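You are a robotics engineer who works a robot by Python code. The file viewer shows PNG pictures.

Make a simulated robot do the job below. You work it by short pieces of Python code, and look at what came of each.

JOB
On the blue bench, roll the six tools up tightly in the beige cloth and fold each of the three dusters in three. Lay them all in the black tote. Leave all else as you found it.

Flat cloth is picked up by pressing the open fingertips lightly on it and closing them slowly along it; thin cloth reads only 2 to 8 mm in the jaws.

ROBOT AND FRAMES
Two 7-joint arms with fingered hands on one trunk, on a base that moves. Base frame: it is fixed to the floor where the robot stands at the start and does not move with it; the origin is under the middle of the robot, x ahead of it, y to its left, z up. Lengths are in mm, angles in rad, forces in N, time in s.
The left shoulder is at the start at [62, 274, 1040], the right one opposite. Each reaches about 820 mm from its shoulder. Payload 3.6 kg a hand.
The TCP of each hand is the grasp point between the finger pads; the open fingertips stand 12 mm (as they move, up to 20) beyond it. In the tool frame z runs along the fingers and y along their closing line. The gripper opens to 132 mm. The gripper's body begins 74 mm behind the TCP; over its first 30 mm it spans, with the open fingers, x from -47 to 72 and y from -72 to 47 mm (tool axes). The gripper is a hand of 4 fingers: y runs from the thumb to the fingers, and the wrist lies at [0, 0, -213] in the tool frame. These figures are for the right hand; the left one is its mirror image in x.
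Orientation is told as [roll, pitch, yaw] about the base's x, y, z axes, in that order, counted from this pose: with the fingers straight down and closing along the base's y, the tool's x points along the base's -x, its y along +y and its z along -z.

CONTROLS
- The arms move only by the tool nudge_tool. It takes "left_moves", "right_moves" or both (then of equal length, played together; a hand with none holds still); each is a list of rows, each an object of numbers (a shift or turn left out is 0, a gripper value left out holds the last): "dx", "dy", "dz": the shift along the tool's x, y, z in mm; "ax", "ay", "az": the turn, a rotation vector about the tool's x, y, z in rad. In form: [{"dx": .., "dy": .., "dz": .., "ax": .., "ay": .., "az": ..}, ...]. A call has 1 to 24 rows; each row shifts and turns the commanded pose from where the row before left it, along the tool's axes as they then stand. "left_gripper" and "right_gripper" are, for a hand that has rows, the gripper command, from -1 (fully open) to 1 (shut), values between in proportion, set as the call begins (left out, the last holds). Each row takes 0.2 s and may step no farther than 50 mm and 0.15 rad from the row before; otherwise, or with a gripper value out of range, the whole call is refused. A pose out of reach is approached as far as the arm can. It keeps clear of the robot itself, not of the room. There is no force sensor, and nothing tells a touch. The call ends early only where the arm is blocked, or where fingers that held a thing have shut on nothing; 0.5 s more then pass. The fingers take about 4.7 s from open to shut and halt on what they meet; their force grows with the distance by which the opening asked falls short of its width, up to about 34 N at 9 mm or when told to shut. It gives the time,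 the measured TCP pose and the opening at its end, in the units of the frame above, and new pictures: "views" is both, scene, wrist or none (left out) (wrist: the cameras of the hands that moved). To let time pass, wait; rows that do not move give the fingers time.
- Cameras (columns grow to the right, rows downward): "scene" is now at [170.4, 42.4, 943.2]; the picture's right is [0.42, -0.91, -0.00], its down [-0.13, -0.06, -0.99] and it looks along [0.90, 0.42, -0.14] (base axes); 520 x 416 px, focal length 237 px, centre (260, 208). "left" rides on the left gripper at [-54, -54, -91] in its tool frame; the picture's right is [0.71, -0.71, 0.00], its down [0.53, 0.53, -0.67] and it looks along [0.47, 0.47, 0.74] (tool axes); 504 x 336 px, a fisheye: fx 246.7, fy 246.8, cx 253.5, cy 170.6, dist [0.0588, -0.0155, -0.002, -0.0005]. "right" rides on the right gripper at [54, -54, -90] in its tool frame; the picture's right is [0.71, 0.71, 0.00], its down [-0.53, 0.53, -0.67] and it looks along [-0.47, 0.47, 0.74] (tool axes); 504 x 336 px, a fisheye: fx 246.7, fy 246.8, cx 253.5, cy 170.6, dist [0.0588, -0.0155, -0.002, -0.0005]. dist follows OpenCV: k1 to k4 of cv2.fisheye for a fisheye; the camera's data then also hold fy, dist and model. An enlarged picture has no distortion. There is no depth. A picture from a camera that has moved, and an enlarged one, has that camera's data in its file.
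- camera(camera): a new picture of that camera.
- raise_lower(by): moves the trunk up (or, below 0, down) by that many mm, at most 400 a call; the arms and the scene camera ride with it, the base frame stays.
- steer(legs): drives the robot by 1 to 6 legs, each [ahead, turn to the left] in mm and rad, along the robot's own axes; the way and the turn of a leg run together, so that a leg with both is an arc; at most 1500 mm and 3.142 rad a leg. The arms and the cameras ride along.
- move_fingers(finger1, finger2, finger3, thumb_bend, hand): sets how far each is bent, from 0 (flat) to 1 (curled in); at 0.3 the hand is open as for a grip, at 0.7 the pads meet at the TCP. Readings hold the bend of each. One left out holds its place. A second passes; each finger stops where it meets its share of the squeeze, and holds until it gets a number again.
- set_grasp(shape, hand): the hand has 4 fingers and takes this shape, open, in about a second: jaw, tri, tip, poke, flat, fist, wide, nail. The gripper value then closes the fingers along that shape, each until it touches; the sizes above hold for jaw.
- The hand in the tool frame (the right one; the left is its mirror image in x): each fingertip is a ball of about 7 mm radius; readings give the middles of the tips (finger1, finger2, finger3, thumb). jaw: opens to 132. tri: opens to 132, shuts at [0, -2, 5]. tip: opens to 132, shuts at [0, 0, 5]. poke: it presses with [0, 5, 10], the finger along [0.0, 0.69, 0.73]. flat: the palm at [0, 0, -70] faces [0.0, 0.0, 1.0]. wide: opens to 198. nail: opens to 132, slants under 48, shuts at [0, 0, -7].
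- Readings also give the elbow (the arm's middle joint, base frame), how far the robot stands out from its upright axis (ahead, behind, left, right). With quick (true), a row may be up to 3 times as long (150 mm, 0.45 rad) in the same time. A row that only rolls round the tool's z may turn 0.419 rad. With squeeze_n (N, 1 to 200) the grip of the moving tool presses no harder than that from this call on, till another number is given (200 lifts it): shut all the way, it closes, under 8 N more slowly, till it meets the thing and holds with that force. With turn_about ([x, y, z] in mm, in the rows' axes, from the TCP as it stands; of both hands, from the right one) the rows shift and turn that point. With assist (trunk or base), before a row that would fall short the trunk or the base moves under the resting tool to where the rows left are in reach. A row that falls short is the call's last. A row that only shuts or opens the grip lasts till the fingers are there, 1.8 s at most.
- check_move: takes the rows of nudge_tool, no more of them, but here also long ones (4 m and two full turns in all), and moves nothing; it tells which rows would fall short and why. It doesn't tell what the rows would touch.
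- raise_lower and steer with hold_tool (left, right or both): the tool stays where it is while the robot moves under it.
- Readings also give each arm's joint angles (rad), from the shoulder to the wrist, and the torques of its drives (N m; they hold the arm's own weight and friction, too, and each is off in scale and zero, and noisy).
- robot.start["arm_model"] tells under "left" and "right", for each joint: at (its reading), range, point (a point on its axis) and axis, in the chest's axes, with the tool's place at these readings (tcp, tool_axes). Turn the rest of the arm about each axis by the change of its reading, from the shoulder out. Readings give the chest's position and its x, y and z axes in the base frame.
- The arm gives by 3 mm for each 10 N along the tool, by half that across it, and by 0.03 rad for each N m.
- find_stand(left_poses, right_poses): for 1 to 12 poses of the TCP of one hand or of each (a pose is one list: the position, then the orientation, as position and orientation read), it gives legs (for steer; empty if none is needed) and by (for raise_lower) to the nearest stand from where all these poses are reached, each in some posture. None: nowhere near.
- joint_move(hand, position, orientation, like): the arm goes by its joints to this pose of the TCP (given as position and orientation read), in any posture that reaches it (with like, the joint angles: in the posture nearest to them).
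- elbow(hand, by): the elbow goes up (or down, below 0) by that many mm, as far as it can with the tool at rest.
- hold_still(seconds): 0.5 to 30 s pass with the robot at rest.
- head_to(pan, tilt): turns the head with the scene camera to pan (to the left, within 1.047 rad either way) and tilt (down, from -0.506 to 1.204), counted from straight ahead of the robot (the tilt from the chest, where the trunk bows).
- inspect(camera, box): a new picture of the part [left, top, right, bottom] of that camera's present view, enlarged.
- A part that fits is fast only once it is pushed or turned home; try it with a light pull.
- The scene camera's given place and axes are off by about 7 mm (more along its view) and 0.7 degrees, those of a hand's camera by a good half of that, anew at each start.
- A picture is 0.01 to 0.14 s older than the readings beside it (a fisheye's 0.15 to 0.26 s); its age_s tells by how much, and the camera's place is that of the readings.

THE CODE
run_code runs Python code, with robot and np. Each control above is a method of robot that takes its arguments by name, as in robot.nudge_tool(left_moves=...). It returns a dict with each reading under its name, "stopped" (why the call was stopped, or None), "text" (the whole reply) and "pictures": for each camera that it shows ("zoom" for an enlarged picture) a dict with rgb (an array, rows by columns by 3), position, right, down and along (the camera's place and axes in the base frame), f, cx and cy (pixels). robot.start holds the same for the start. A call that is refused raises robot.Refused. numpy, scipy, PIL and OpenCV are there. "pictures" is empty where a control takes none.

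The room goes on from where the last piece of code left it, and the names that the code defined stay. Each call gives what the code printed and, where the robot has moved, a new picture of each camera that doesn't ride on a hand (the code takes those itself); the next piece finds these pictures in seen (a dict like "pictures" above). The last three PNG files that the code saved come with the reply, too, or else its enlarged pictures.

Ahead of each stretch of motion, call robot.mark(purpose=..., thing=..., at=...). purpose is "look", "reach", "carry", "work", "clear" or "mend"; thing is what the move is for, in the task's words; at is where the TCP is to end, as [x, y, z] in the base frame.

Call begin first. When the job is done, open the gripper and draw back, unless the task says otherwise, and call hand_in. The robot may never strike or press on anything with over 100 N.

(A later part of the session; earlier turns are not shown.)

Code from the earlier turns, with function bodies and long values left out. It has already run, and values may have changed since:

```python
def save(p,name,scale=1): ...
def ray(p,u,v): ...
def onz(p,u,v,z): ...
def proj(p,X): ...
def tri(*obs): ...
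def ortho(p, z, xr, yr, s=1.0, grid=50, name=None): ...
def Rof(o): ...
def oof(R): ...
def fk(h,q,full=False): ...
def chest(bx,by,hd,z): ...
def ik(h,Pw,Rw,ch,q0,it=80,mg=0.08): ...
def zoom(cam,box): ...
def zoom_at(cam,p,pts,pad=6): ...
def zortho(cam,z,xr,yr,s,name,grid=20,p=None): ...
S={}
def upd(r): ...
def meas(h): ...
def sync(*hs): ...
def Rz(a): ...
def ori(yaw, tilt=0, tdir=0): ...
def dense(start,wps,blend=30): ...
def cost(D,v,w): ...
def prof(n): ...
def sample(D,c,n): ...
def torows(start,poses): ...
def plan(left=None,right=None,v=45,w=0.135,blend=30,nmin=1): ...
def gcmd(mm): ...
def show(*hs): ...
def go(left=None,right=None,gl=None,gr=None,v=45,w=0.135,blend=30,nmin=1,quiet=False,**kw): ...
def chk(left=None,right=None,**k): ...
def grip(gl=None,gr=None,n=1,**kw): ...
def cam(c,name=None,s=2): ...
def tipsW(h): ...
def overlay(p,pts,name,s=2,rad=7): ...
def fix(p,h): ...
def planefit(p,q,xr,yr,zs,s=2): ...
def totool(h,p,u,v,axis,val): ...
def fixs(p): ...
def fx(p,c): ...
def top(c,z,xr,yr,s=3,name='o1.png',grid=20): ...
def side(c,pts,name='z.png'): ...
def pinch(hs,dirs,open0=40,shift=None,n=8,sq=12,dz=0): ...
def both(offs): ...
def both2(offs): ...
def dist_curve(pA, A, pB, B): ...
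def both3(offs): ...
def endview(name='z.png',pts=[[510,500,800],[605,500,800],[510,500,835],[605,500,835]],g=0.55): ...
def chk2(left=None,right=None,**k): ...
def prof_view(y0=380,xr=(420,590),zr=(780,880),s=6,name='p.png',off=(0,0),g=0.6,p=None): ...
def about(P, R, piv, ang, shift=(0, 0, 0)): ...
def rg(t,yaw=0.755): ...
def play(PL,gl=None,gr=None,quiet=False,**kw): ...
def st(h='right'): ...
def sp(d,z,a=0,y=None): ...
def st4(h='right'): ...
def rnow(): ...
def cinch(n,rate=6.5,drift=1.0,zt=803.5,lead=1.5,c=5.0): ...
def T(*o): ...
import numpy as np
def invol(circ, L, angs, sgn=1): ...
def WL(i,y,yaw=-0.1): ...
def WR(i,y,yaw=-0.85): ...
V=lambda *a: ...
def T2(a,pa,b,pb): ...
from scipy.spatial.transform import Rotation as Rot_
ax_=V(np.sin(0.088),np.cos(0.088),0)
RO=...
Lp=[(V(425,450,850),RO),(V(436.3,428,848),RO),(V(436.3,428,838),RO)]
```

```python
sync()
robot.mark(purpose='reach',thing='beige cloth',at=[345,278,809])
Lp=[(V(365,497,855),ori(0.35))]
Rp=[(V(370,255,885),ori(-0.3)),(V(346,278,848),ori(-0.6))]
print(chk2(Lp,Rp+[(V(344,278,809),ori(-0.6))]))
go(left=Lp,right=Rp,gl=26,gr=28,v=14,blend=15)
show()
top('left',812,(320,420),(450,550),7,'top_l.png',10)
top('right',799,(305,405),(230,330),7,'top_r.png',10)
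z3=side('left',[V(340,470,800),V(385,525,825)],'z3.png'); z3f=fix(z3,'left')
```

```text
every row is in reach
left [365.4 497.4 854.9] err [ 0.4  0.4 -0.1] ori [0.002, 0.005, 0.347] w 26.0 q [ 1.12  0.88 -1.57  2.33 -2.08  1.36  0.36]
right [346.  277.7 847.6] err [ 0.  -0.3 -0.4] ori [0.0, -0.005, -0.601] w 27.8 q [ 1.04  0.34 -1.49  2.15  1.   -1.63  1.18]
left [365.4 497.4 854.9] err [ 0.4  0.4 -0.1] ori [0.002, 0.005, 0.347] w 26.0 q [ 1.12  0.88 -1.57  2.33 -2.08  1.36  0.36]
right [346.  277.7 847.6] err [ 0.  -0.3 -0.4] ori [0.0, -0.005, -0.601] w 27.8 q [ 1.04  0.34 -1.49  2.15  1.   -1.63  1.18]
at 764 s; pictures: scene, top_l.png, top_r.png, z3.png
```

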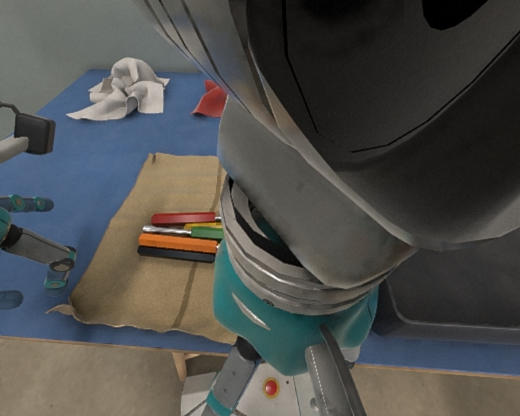

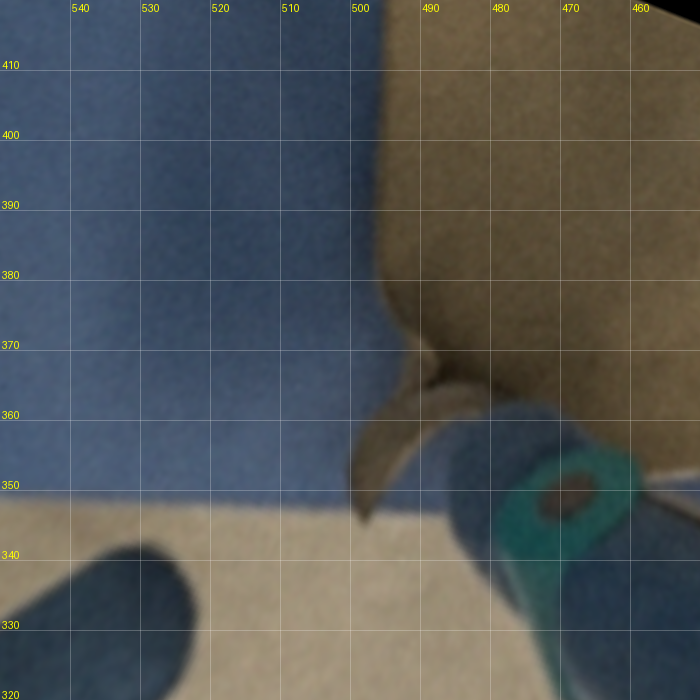

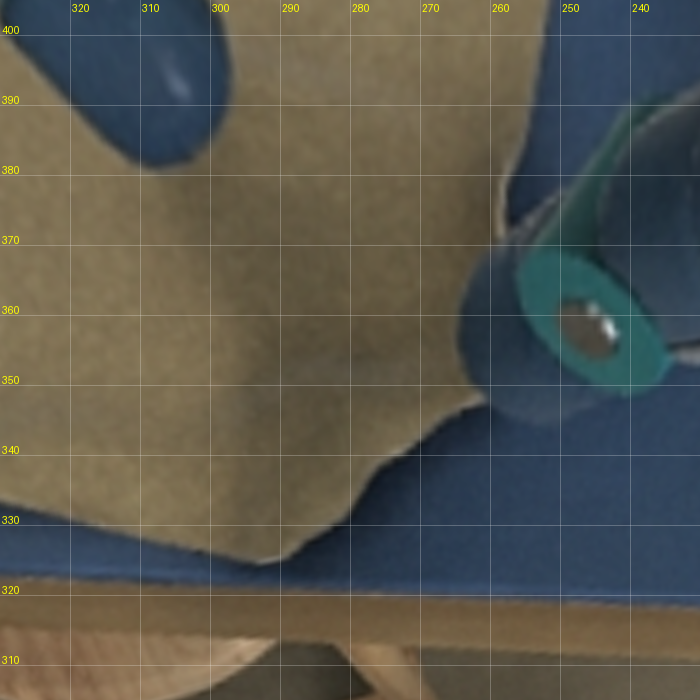

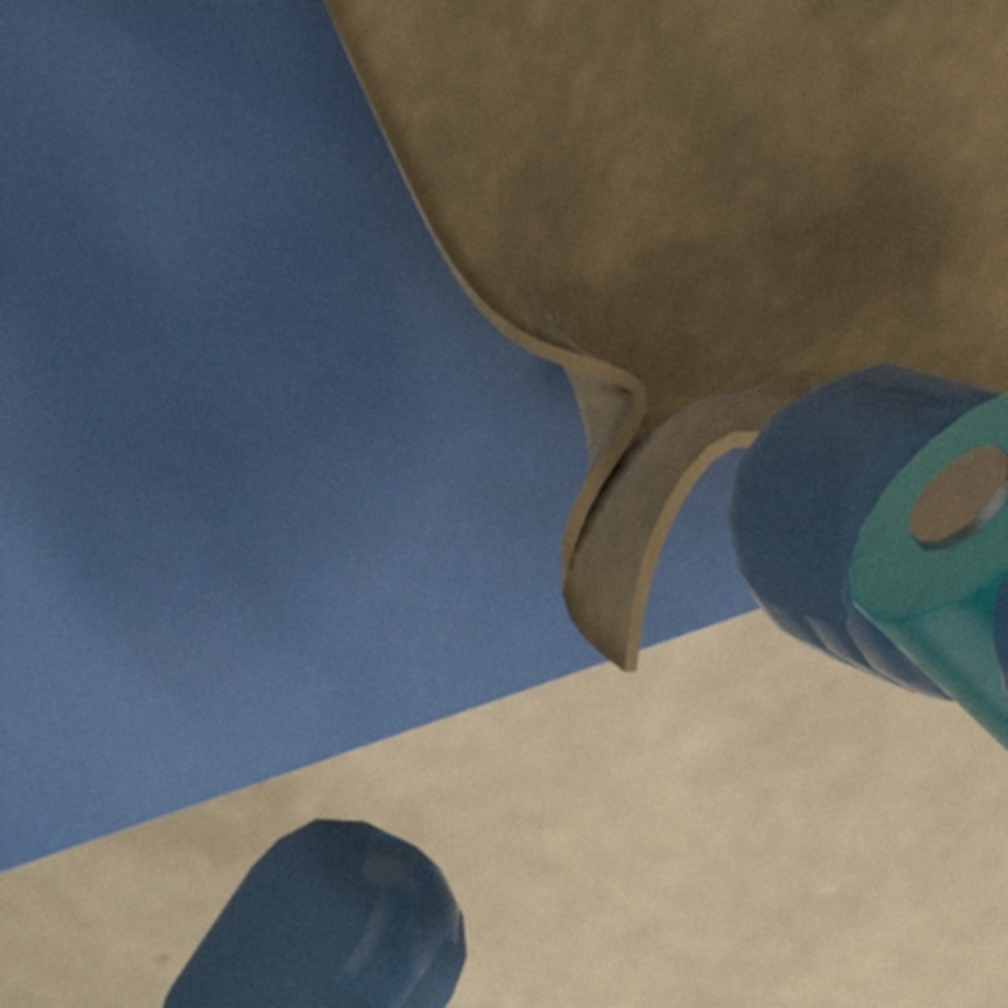

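```python
go(left=[(V(364,490,830),ori(0.45)),(V(364,490,817),ori(0.45))],right=[V(343,280,825),V(343,280,809)],v=15,blend=4)
grip(gl=0,gr=0,n=6,squeeze_n=12)
robot.mark(purpose='work',thing='beige cloth',at=[470,487,836])
go(left=[V(370,490,832)],right=[V(349,278,828)],v=10)
show(); print(S['left_bend'],S['right_bend'])
pl=cam('left','l.png'); pr=cam('right','r.png')
circ=[(424,6,7),(436,17,8),(451,19.5,8.7),(477,8.3,9.3)]
for L in (68,74):
    print(np.round(invol(circ,L,np.radians([15,30,50,70,90,110,130,150,170,185]),1),0))
```

```text
left [363.3 490.5 816.8] err [-0.7  0.5 -0.2] ori [0.003, 0.007, 0.448] w 26.4 q [ 1.03  0.82 -1.6   2.25 -2.17  1.34  0.44]
right [343.6 279.5 809.3] err [ 0.6 -0.5  0.3] ori [0.002, -0.005, -0.597] w 28.4 q [ 0.99  0.32 -1.56  2.07  0.91 -1.57  1.15]
left [363.5 490.6 818.4] err [-0.5  0.6  1.4] ori [0.003, 0.007, 0.448] w 0.0 q [ 1.03  0.82 -1.59  2.25 -2.17  1.34  0.44]
right [343.9 280.5 810.5] err [0.9 0.5 1.5] ori [0.005, -0.005, -0.597] w 0.0 q [ 0.99  0.32 -1.56  2.07  0.91 -1.57  1.15]
left [369.9 490.2 831.8] err [-0.1  0.2 -0.2] ori [0.001, 0.007, 0.448] w 0.0 q [ 1.06  0.83 -1.57  2.26 -2.12  1.35  0.44]
right [349.1 277.5 827.4] err [ 0.1 -0.5 -0.6] ori [0.002, -0.005, -0.599] w 0.0 q [ 1.01  0.34 -1.52  2.11  0.95 -1.59  1.15]
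left [369.9 490.2 831.8] err [-0.1  0.2 -0.2] ori [0.001, 0.007, 0.448] w 0.0 q [ 1.06  0.83 -1.57  2.26 -2.12  1.35  0.44]
right [349.1 277.5 827.4] err [ 0.1 -0.5 -0.6] ori [0.002, -0.005, -0.599] w 0.0 q [ 1.01  0.34 -1.52  2.11  0.95 -1.59  1.15]
[0.27, 0.66, 0.18, 0.7] [0.28, 0.68, 0.28, 0.7]
[[358.  16.  66.]
 [365.  32.  64.]
 [379.  49.  62.]
 [397.  59.  59.]
 [417.  63.  57.]
 [436.  60.  55.]
 [452.  50.  52.]
 [461.  41.  33.]
 [464.  31.  15.]
 [465.  27.  13.]]
[[352.  18.  72.]
 [360.  35.  70.]
 [375.  54.  68.]
 [395.  65.  65.]
 [417.  69.  63.]
 [438.  65.  61.]
 [456.  55.  58.]
 [466.  44.  39.]
 [470.  32.  21.]
 [471.  27.  19.]]
at 770 s; pictures: scene, l.png, r.png
```

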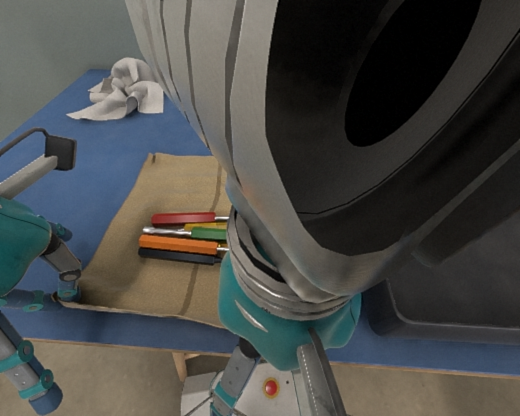

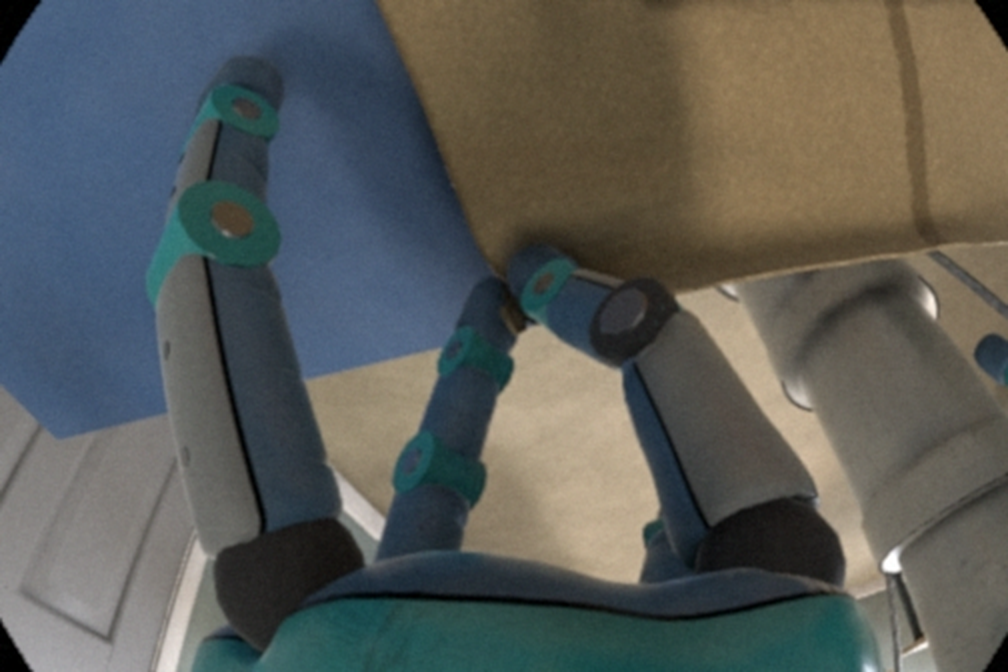

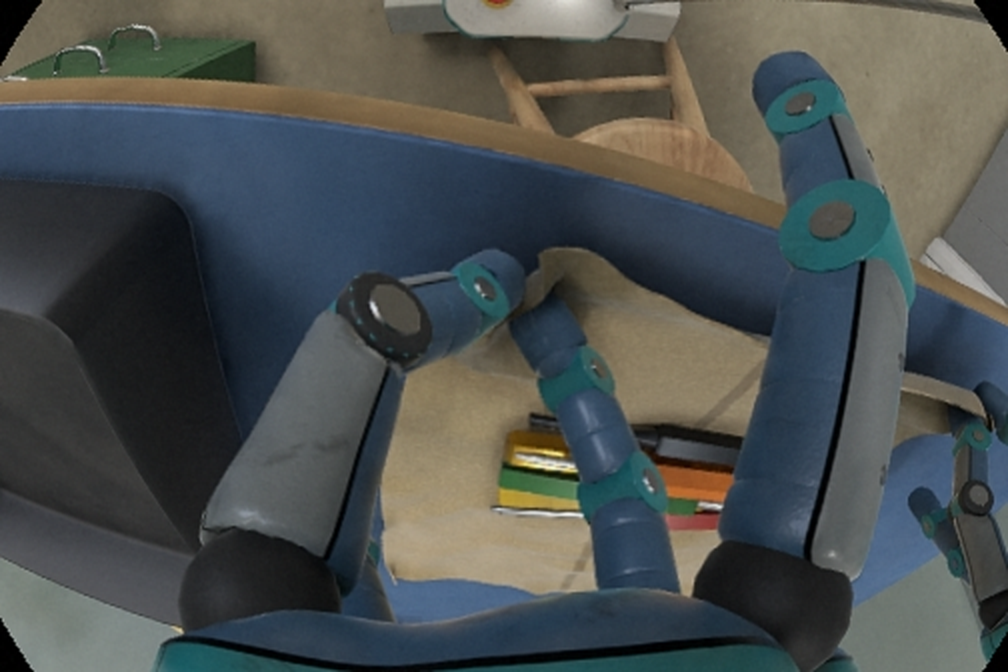

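```python
angs=np.radians([35,50,70,90,110,130,150,168])
IL=invol(circ,68,angs,1); IR=invol(circ,75,angs,1)
n=len(angs)
Lp=[(V(IL[i][0]+8,490-1.5*i/(n-1),807.5+IL[i][1]),ori(0.45-0.1*i/(n-1))) for i in range(n)]
Rp=[(V(IR[i][0]-6+5*i/(n-1),275-5*i/(n-1),803+IR[i][1]),ori(-0.6+0.25*i/(n-1))) for i in range(n)]
print(np.round([p[0] for p in Lp]),np.round([p[0] for p in Rp]))
print(chk2(Lp,Rp))
go(left=Lp,right=Rp,v=12,blend=6)
show()
p=cam('scene','sc.png'); pl=cam('left','l.png'); pr=cam('right','r.png')
```

```text
[[376. 490. 844.]
 [387. 490. 856.]
 [405. 490. 867.]
 [425. 489. 871.]
 [444. 489. 867.]
 [460. 489. 858.]
 [469. 489. 848.]
 [472. 488. 839.]] [[356. 275. 844.]
 [369. 274. 857.]
 [390. 274. 869.]
 [413. 273. 873.]
 [435. 272. 869.]
 [454. 271. 859.]
 [465. 271. 847.]
 [470. 270. 836.]]
every row is in reach
left [473.  488.6 838.7] err [ 0.7  0.1 -0. ] ori [0.004, 0.009, 0.353] w 0.0 q [ 1.17  0.76 -1.51  1.92 -1.92  1.29  0.06]
right [471.  270.7 835.7] err [0.9 0.7 0. ] ori [-0.003, 0.003, -0.347] w 0.0 q [ 1.11  0.49 -1.43  1.87  1.13 -1.45  0.55]
left [473.  488.6 838.7] err [ 0.7  0.1 -0. ] ori [0.004, 0.009, 0.353] w 0.0 q [ 1.17  0.76 -1.51  1.92 -1.92  1.29  0.06]
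right [471.  270.7 835.7] err [0.9 0.7 0. ] ori [-0.003, 0.003, -0.347] w 0.0 q [ 1.11  0.49 -1.43  1.87  1.13 -1.45  0.55]
at 773 s; pictures: scene, sc.png, l.png, r.png
```

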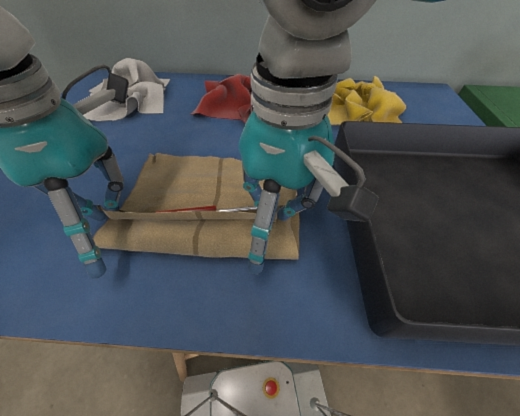

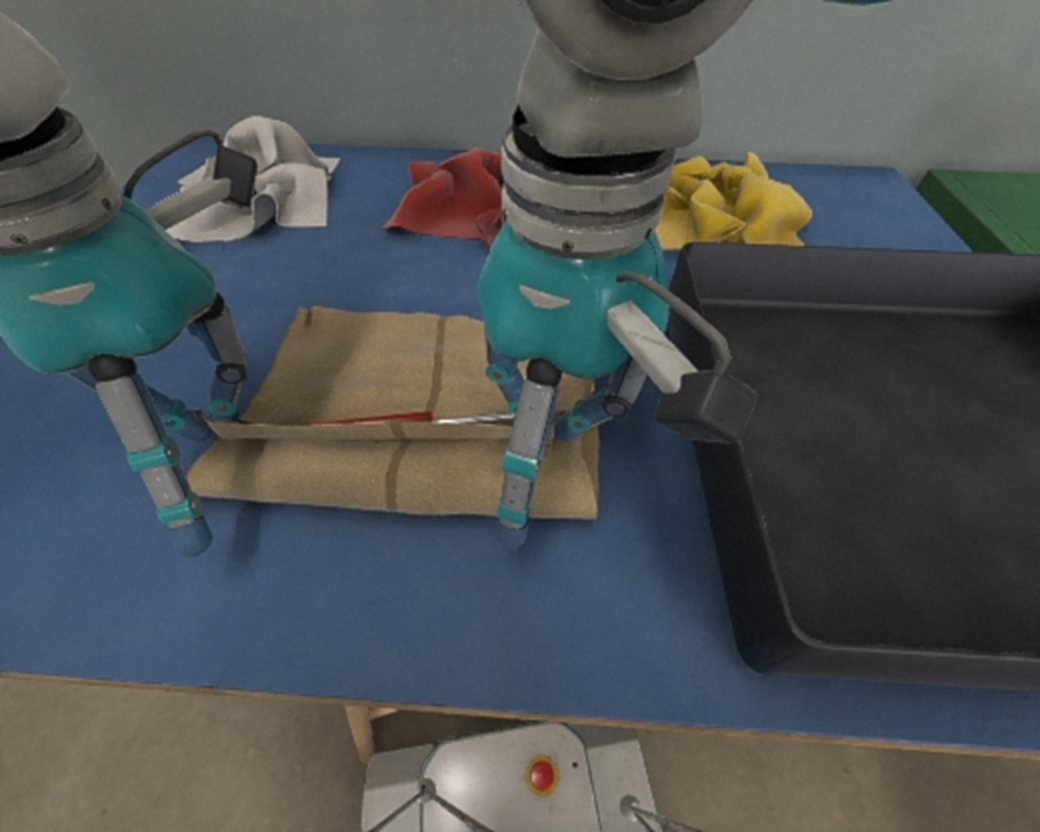

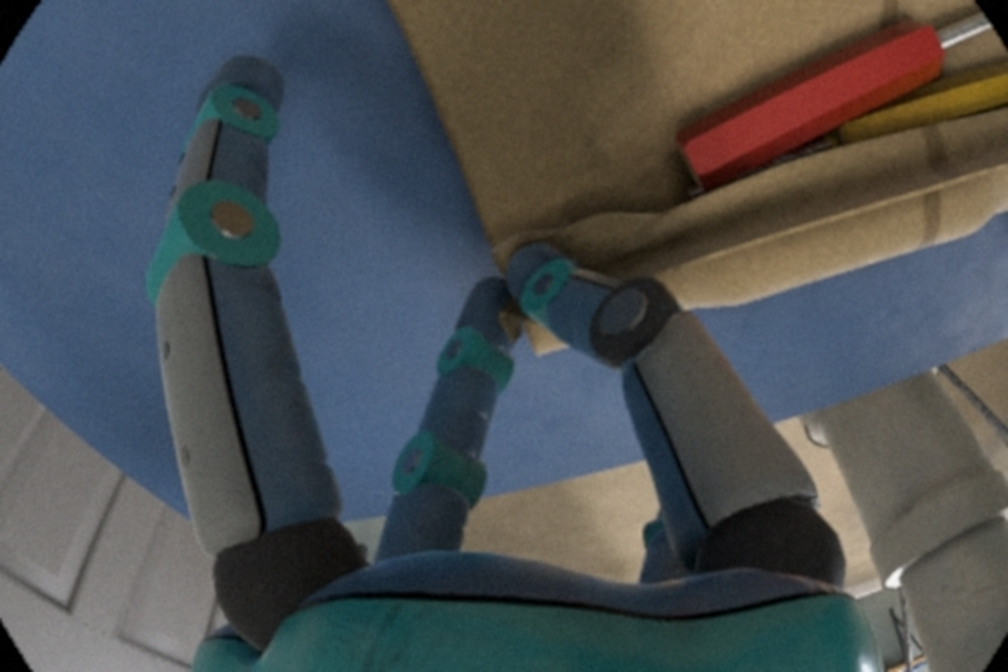

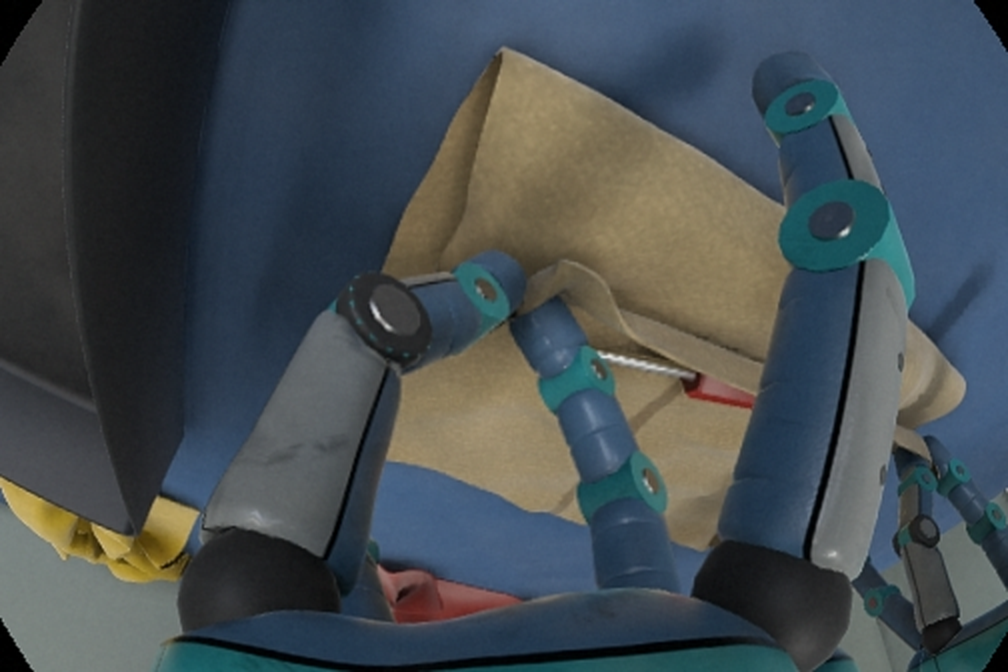

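```python
top('scene',810,(380,520),(220,530),3.3,'top_s.png',10)
top('right',805,(380,520),(220,360),6,'top_r.png',10)
```

```text
at 773 s; pictures: top_s.png, top_r.png
```

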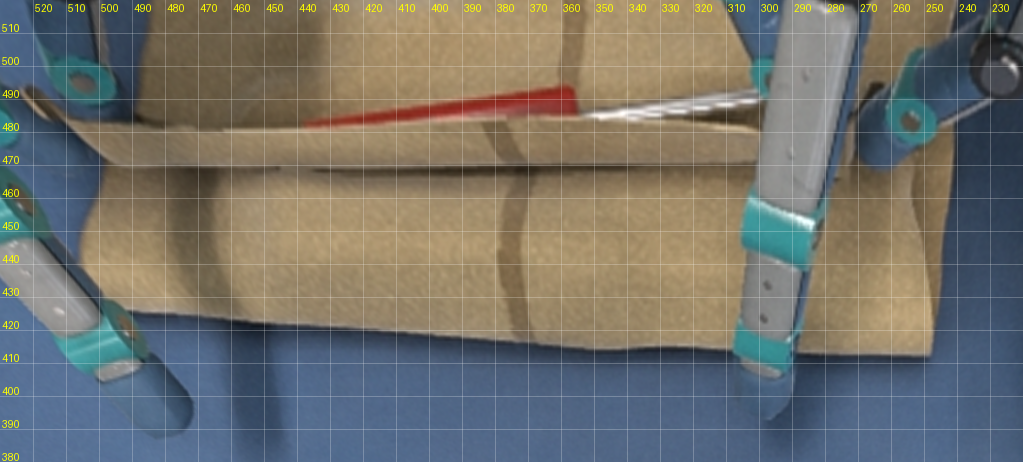

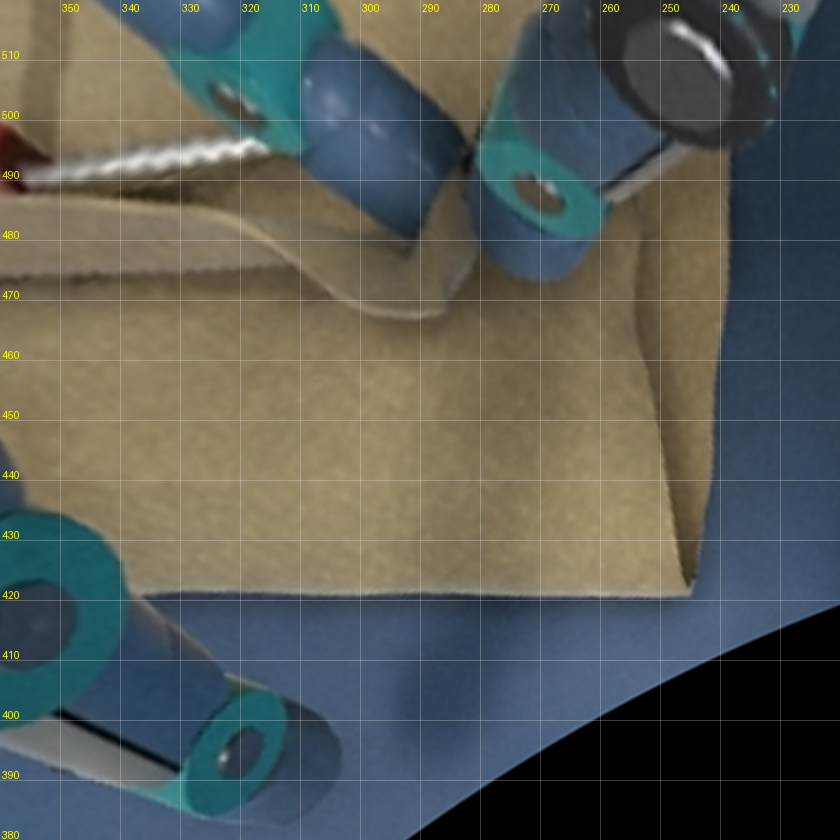

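```python
z3=side('left',[V(440,330,800),V(510,460,835)],'z3.png')
z2=side('right',[V(440,280,795),V(510,400,830)],'z2.png')
top('left',809,(420,540),(300,500),5,'top_l.png',10)
```

```text
at 773 s; pictures: z3.png, z2.png, top_l.png
```

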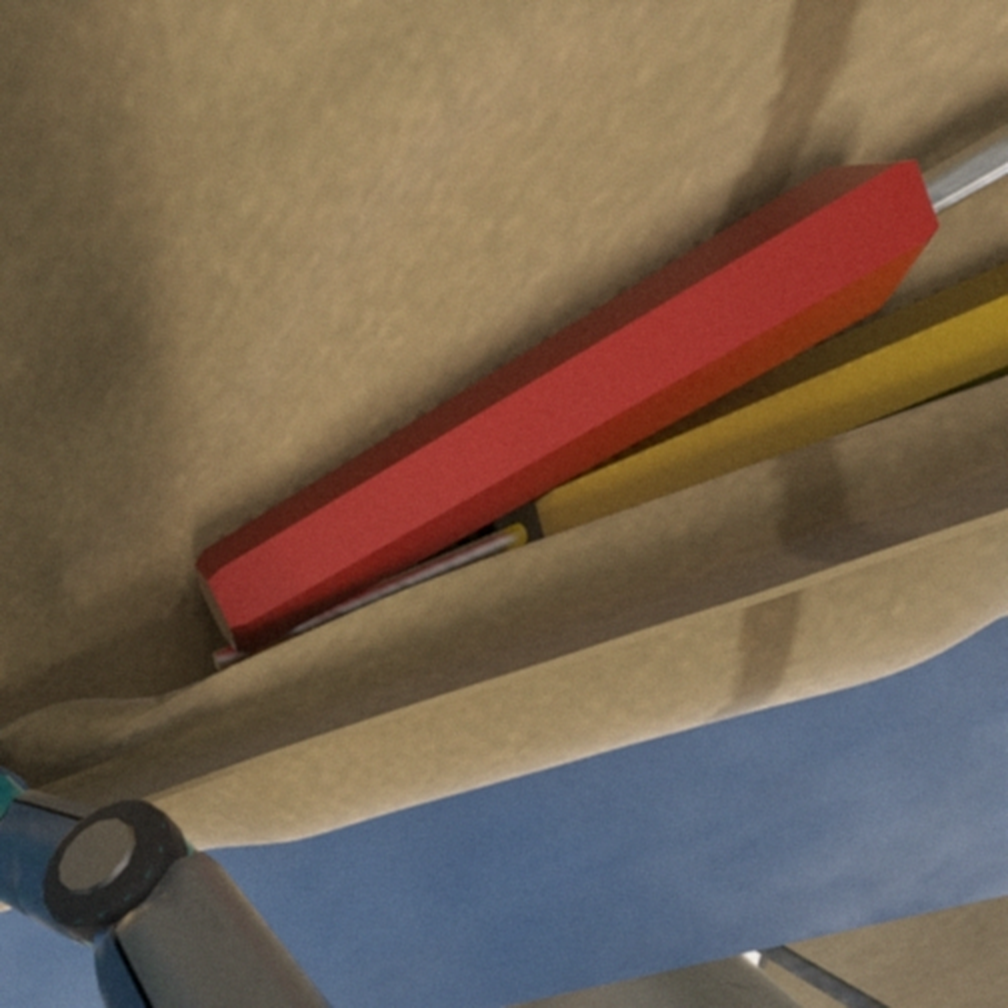

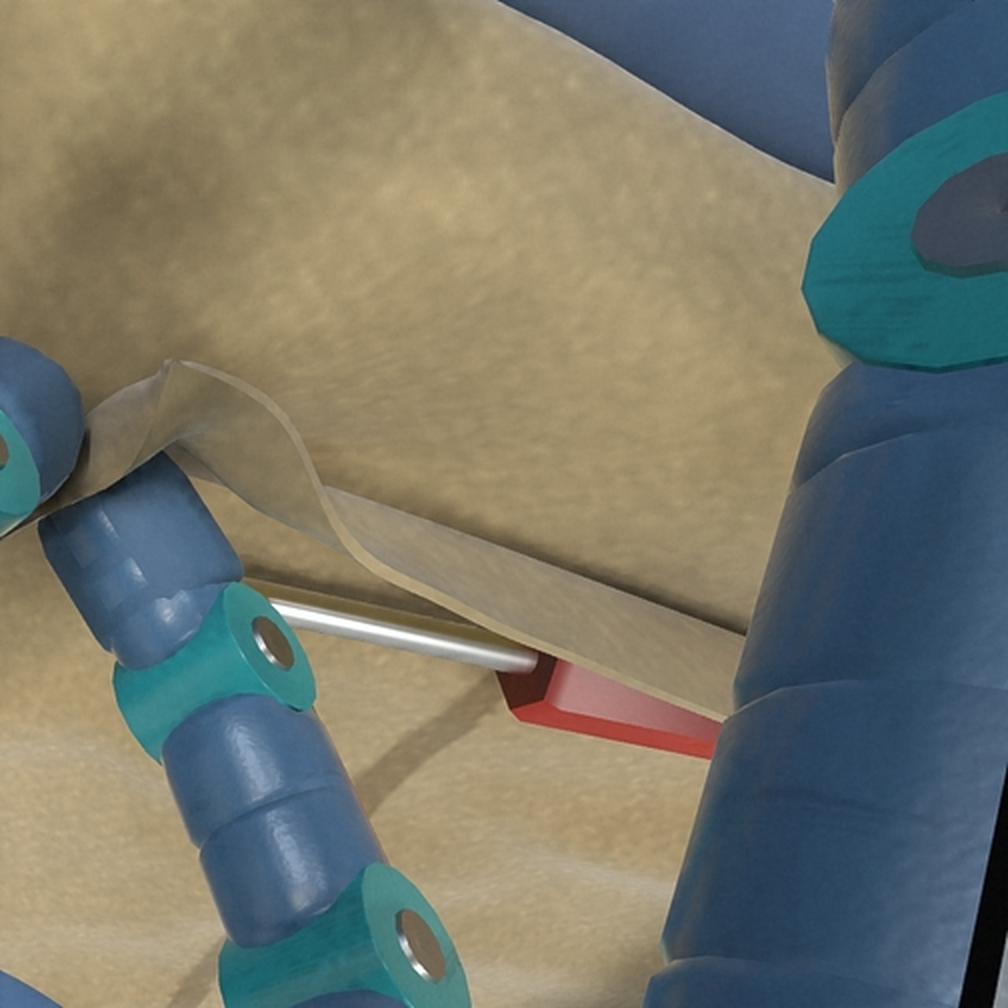

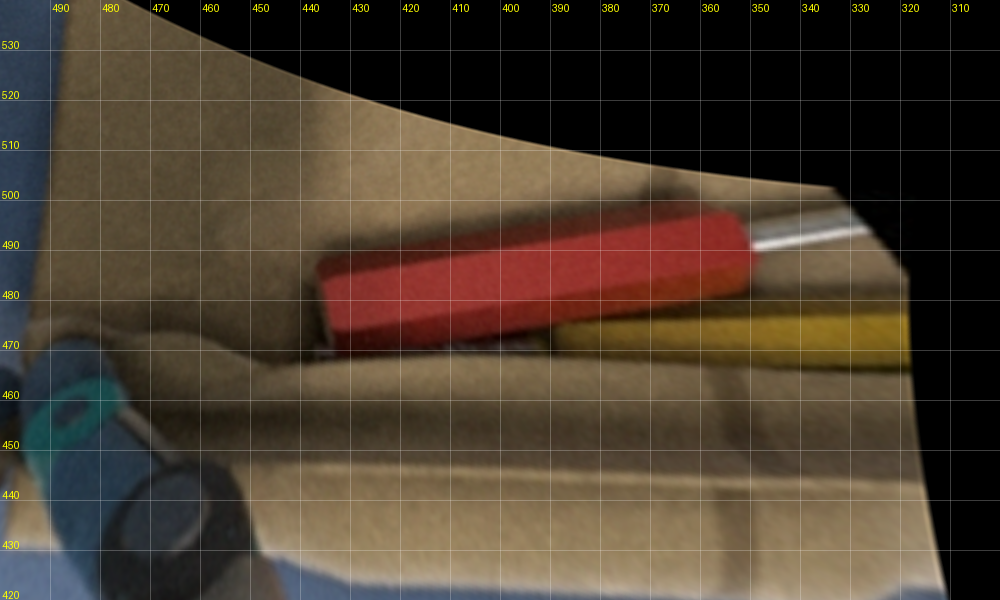

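```python
robot.mark(purpose='mend',thing='beige cloth',at=[346,279,812])
Lb=[(V(455,489,858),ori(0.37)),(V(425,489,868),ori(0.4)),(V(390,490,854),ori(0.43)),(V(368,490,824),ori(0.45))]
Rb=[(V(450,271,858),ori(-0.38)),(V(413,273,870),ori(-0.45)),(V(372,275,854),ori(-0.55)),(V(347,278,813),ori(-0.6))]
go(left=Lb,right=Rb,v=22,blend=10)
grip(gr=26,n=2)
go(right=[V(345,276,840),(V(420,270,890),ori(0.1))],v=30,blend=12)
upd(robot.set_grasp(shape='jaw',hand='right'))
robot.mark(purpose='mend',thing='red tool',at=[500,315,812])
go(right=[(V(480,305,875),ori(0.7)),(V(500,315,848),ori(0.9))],gr=22,v=15,blend=12)
grip(gr=22,n=1)
show()
top('scene',808,(390,540),(230,510),3.6,'top_s.png',10)
top('right',805,(400,530),(260,450),5.3,'top_r.png',10)
p=cam('scene','sc.png')
```

```text
left [367.5 490.7 824.8] err [-0.5  0.7  0.8] ori [0.005, 0.002, 0.452] w 0.0 q [ 1.06  0.83 -1.59  2.26 -2.15  1.34  0.45]
right [347.5 277.3 812.4] err [ 0.5 -0.7 -0.6] ori [0.0, 0.002, -0.6] w 0.0 q [ 0.99  0.34 -1.55  2.08  0.92 -1.57  1.14]
right [347.3 277.1 812.2] err [ 0.3 -0.9 -0.8] ori [0.0, 0.002, -0.599] w 25.6 q [ 0.99  0.34 -1.55  2.08  0.92 -1.57  1.14]
right [420.7 269.6 889.9] err [ 0.7 -0.4 -0.1] ori [0.0, 0.0, 0.101] w 25.2 q [ 1.24  0.5  -1.44  2.1   1.22 -1.5   0.33]
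right [500.4 314.4 847.6] err [ 0.4 -0.6 -0.4] ori [-0.002, 0.005, 0.902] w 24.0 q [ 1.31  0.39 -1.52  1.67  1.3  -1.32 -0.74]
right [500.3 314.6 847.9] err [ 0.3 -0.4 -0.1] ori [-0.002, 0.003, 0.902] w 21.8 q [ 1.31  0.39 -1.52  1.67  1.3  -1.32 -0.74]
left [368.1 490.8 824.3] err [0.1 0.8 0.3] ori [0.005, 0.002, 0.452] w 0.0 q [ 1.06  0.83 -1.59  2.26 -2.15  1.34  0.45]
right [500.3 314.6 847.9] err [ 0.3 -0.4 -0.1] ori [-0.002, 0.003, 0.902] w 21.8 q [ 1.31  0.39 -1.52  1.67  1.3  -1.32 -0.74]
at 783 s; pictures: scene, top_s.png, top_r.png, sc.png
```

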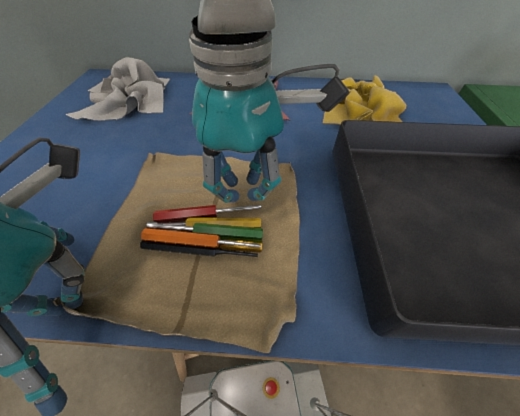

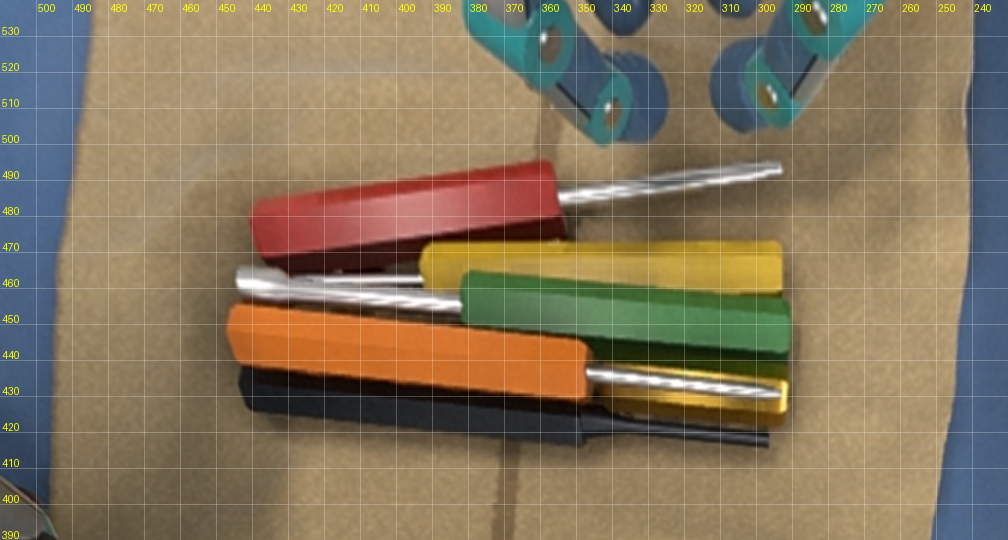

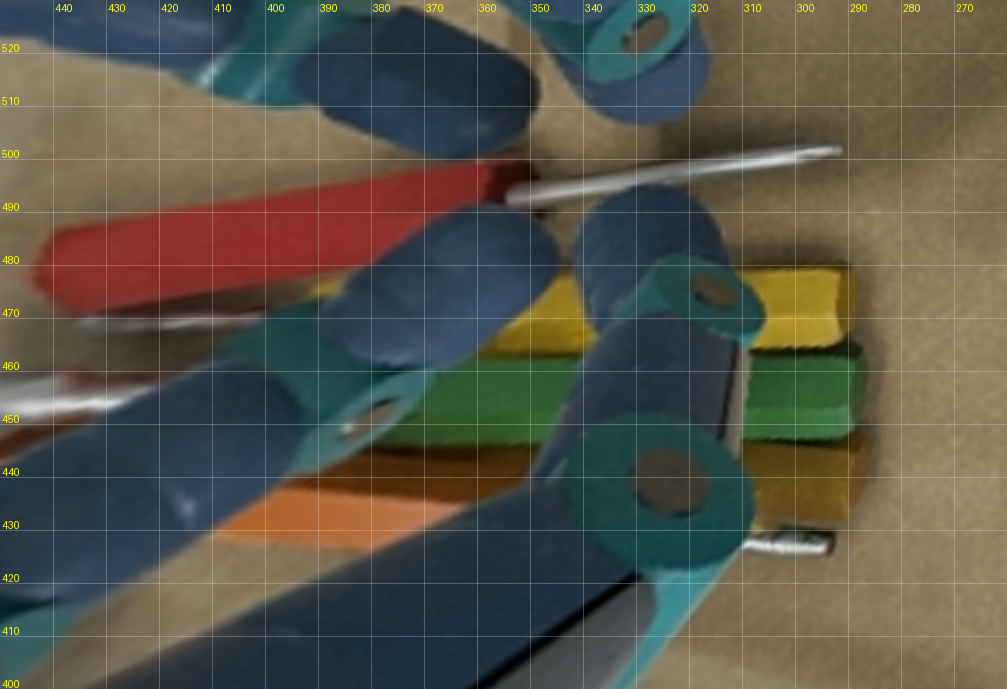

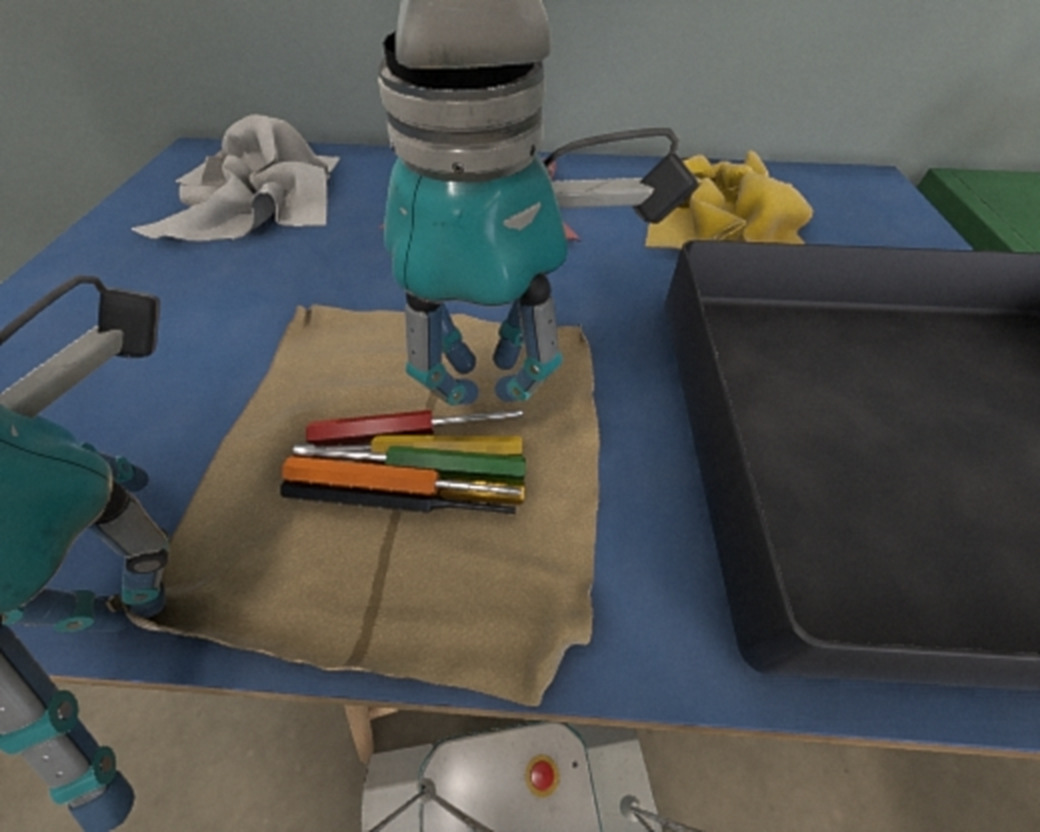

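```python
z1=side('scene',[V(415,285,795),V(500,450,830)],'z1.png')
z3=side('left',[V(415,380,800),V(490,450,835)],'z3.png'); z3f=fix(z3,'left')
z2=side('right',[V(415,280,795),V(500,450,830)],'z2.png'); z2f=fix(z2,'right')
```

```text
at 783 s; pictures: z1.png, z3.png, z2.png
```

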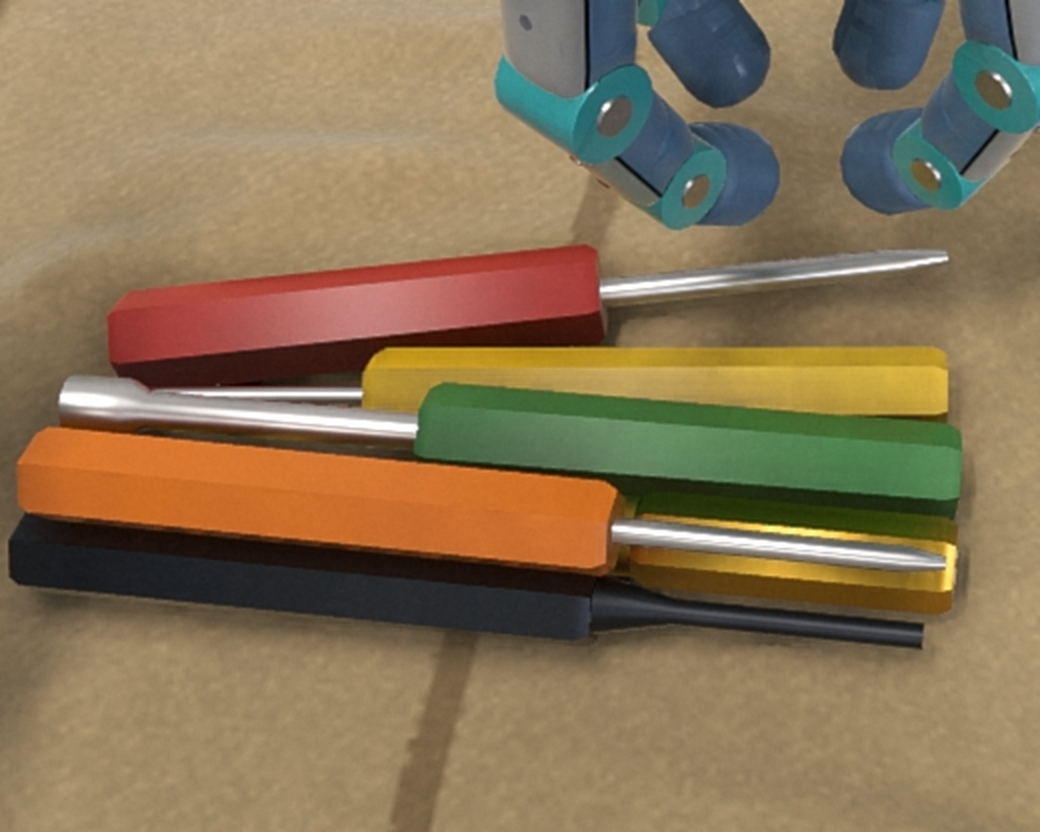

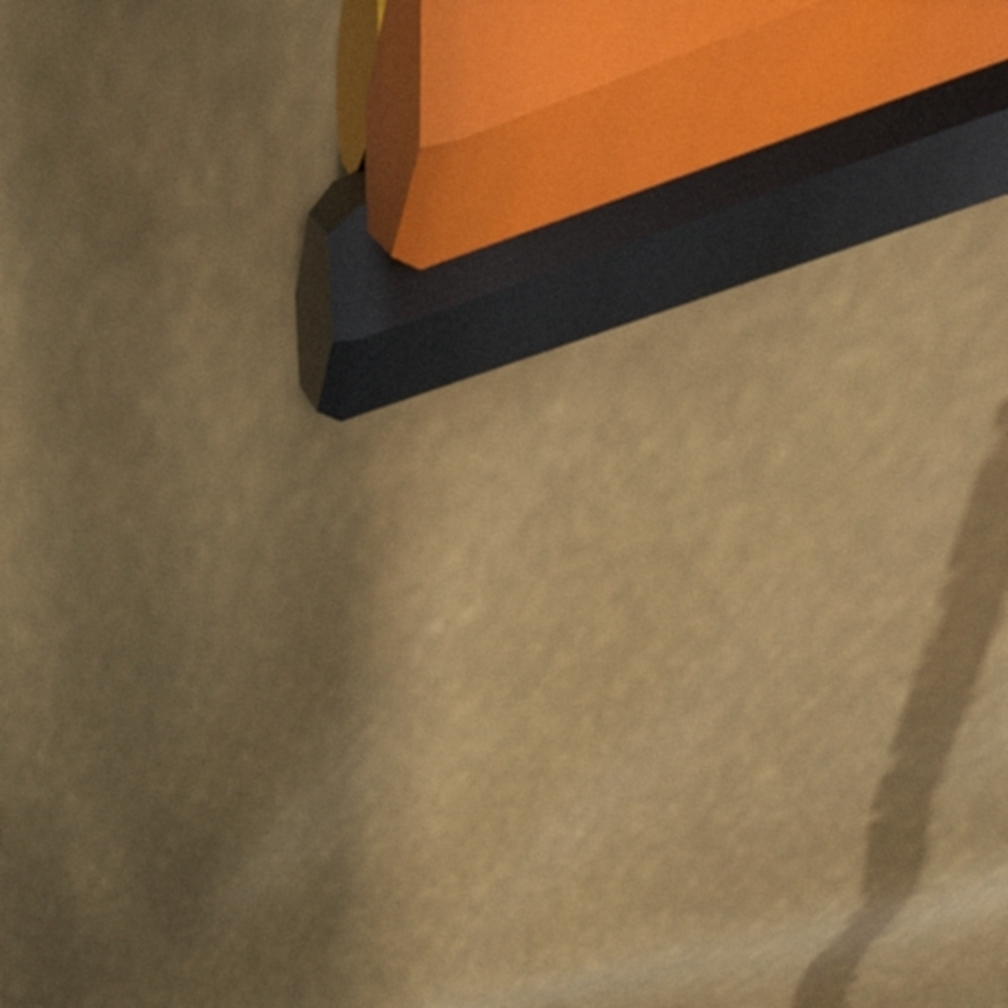

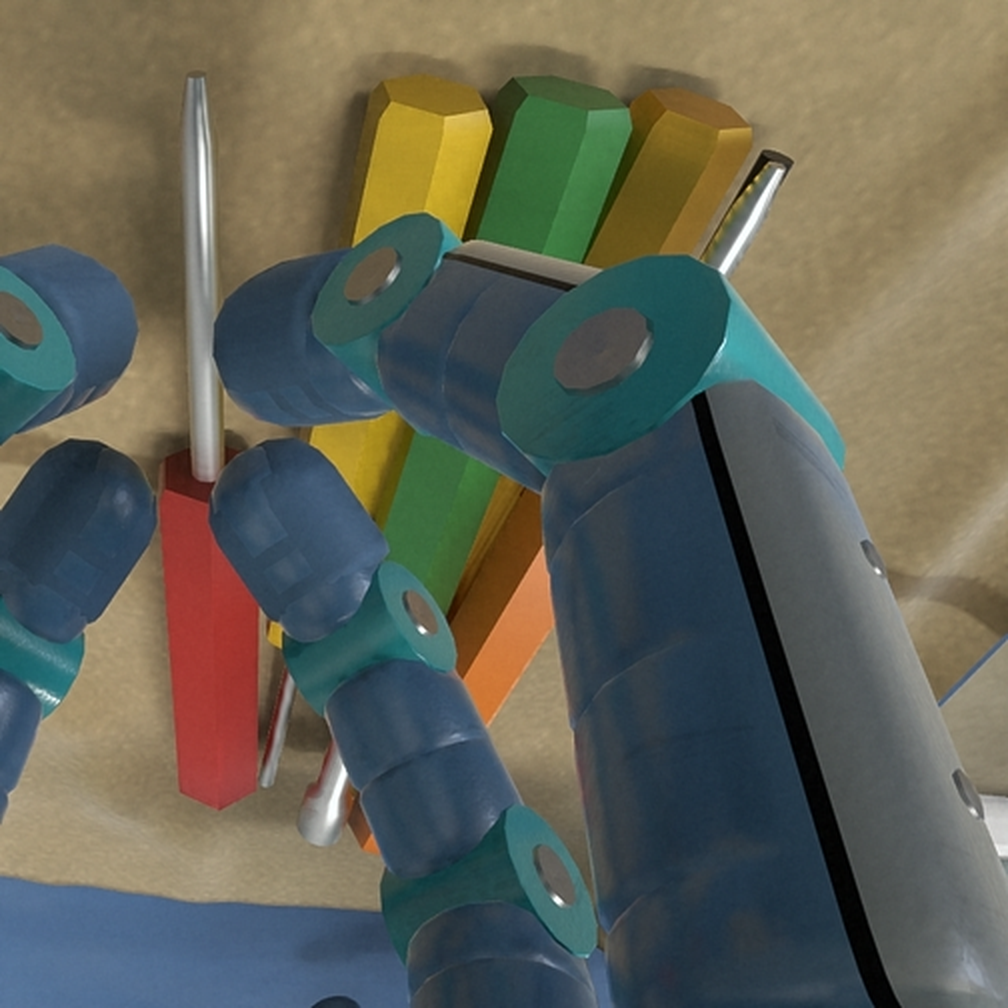

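```python
go(right=[(V(499.7,317,825),ori(0.92)),(V(499.7,317,810.5),ori(0.92))],v=12,blend=0)
grip(gr=0,n=4,squeeze_n=20)
go(right=[V(502,317,822),V(502,317,840)],v=10,blend=4)
show(); print(tipsW('right'))
robot.mark(purpose='mend',thing='red tool',at=[446.5,317,835])
go(right=[(V(485,317,852),ori(0.85)),(V(450,317,852),ori(0.735)),(V(446.5,317,841),ori(0.73))],v=15,blend=6)
show()
z1=side('scene',[V(415,285,795),V(500,450,830)],'z1.png')
pr=cam('right','r.png')
top('right',828,(400,500),(280,470),5.3,'top_r.png',10)
```

```text
right [500.4 316.8 810.5] err [ 0.7 -0.2  0. ] ori [0.004, -0.002, 0.918] w 22.4 q [ 1.25  0.35 -1.57  1.6   1.24 -1.26 -0.78]
right [500.1 316.6 810.5] err [ 0.4 -0.4  0. ] ori [0.002, -0.002, 0.918] w 5.0 q [ 1.25  0.35 -1.57  1.6   1.24 -1.26 -0.78]
right [502.4 316.  839.1] err [ 0.4 -1.  -0.9] ori [0.002, -0.002, 0.918] w 4.8 q [ 1.29  0.38 -1.53  1.65  1.28 -1.31 -0.77]
left [368.1 490.8 824.4] err [0.1 0.8 0.4] ori [0.005, 0.002, 0.452] w 0.0 q [ 1.06  0.83 -1.59  2.26 -2.15  1.34  0.45]
right [502.4 316.  839.1] err [ 0.4 -1.  -0.9] ori [0.002, -0.002, 0.918] w 4.8 q [ 1.29  0.38 -1.53  1.65  1.28 -1.31 -0.77]
[[498.67  310.805 835.387]
 [496.403 320.846 835.416]
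 [505.982 320.698 835.212]
 [507.067 312.566 835.589]]
right [447.3 316.5 840.4] err [ 0.8 -0.5 -0.6] ori [0.003, 0.002, 0.733] w 4.8 q [ 1.27  0.35 -1.55  1.8   1.22 -1.35 -0.4 ]
left [368.1 490.8 824.3] err [0.1 0.8 0.3] ori [0.005, 0.002, 0.452] w 0.0 q [ 1.06  0.83 -1.6   2.25 -2.15  1.34  0.45]
right [447.3 316.5 840.4] err [ 0.8 -0.5 -0.6] ori [0.003, 0.002, 0.733] w 4.8 q [ 1.27  0.35 -1.55  1.8   1.22 -1.35 -0.4 ]
at 789 s; pictures: scene, z1.png, r.png, top_r.png
```

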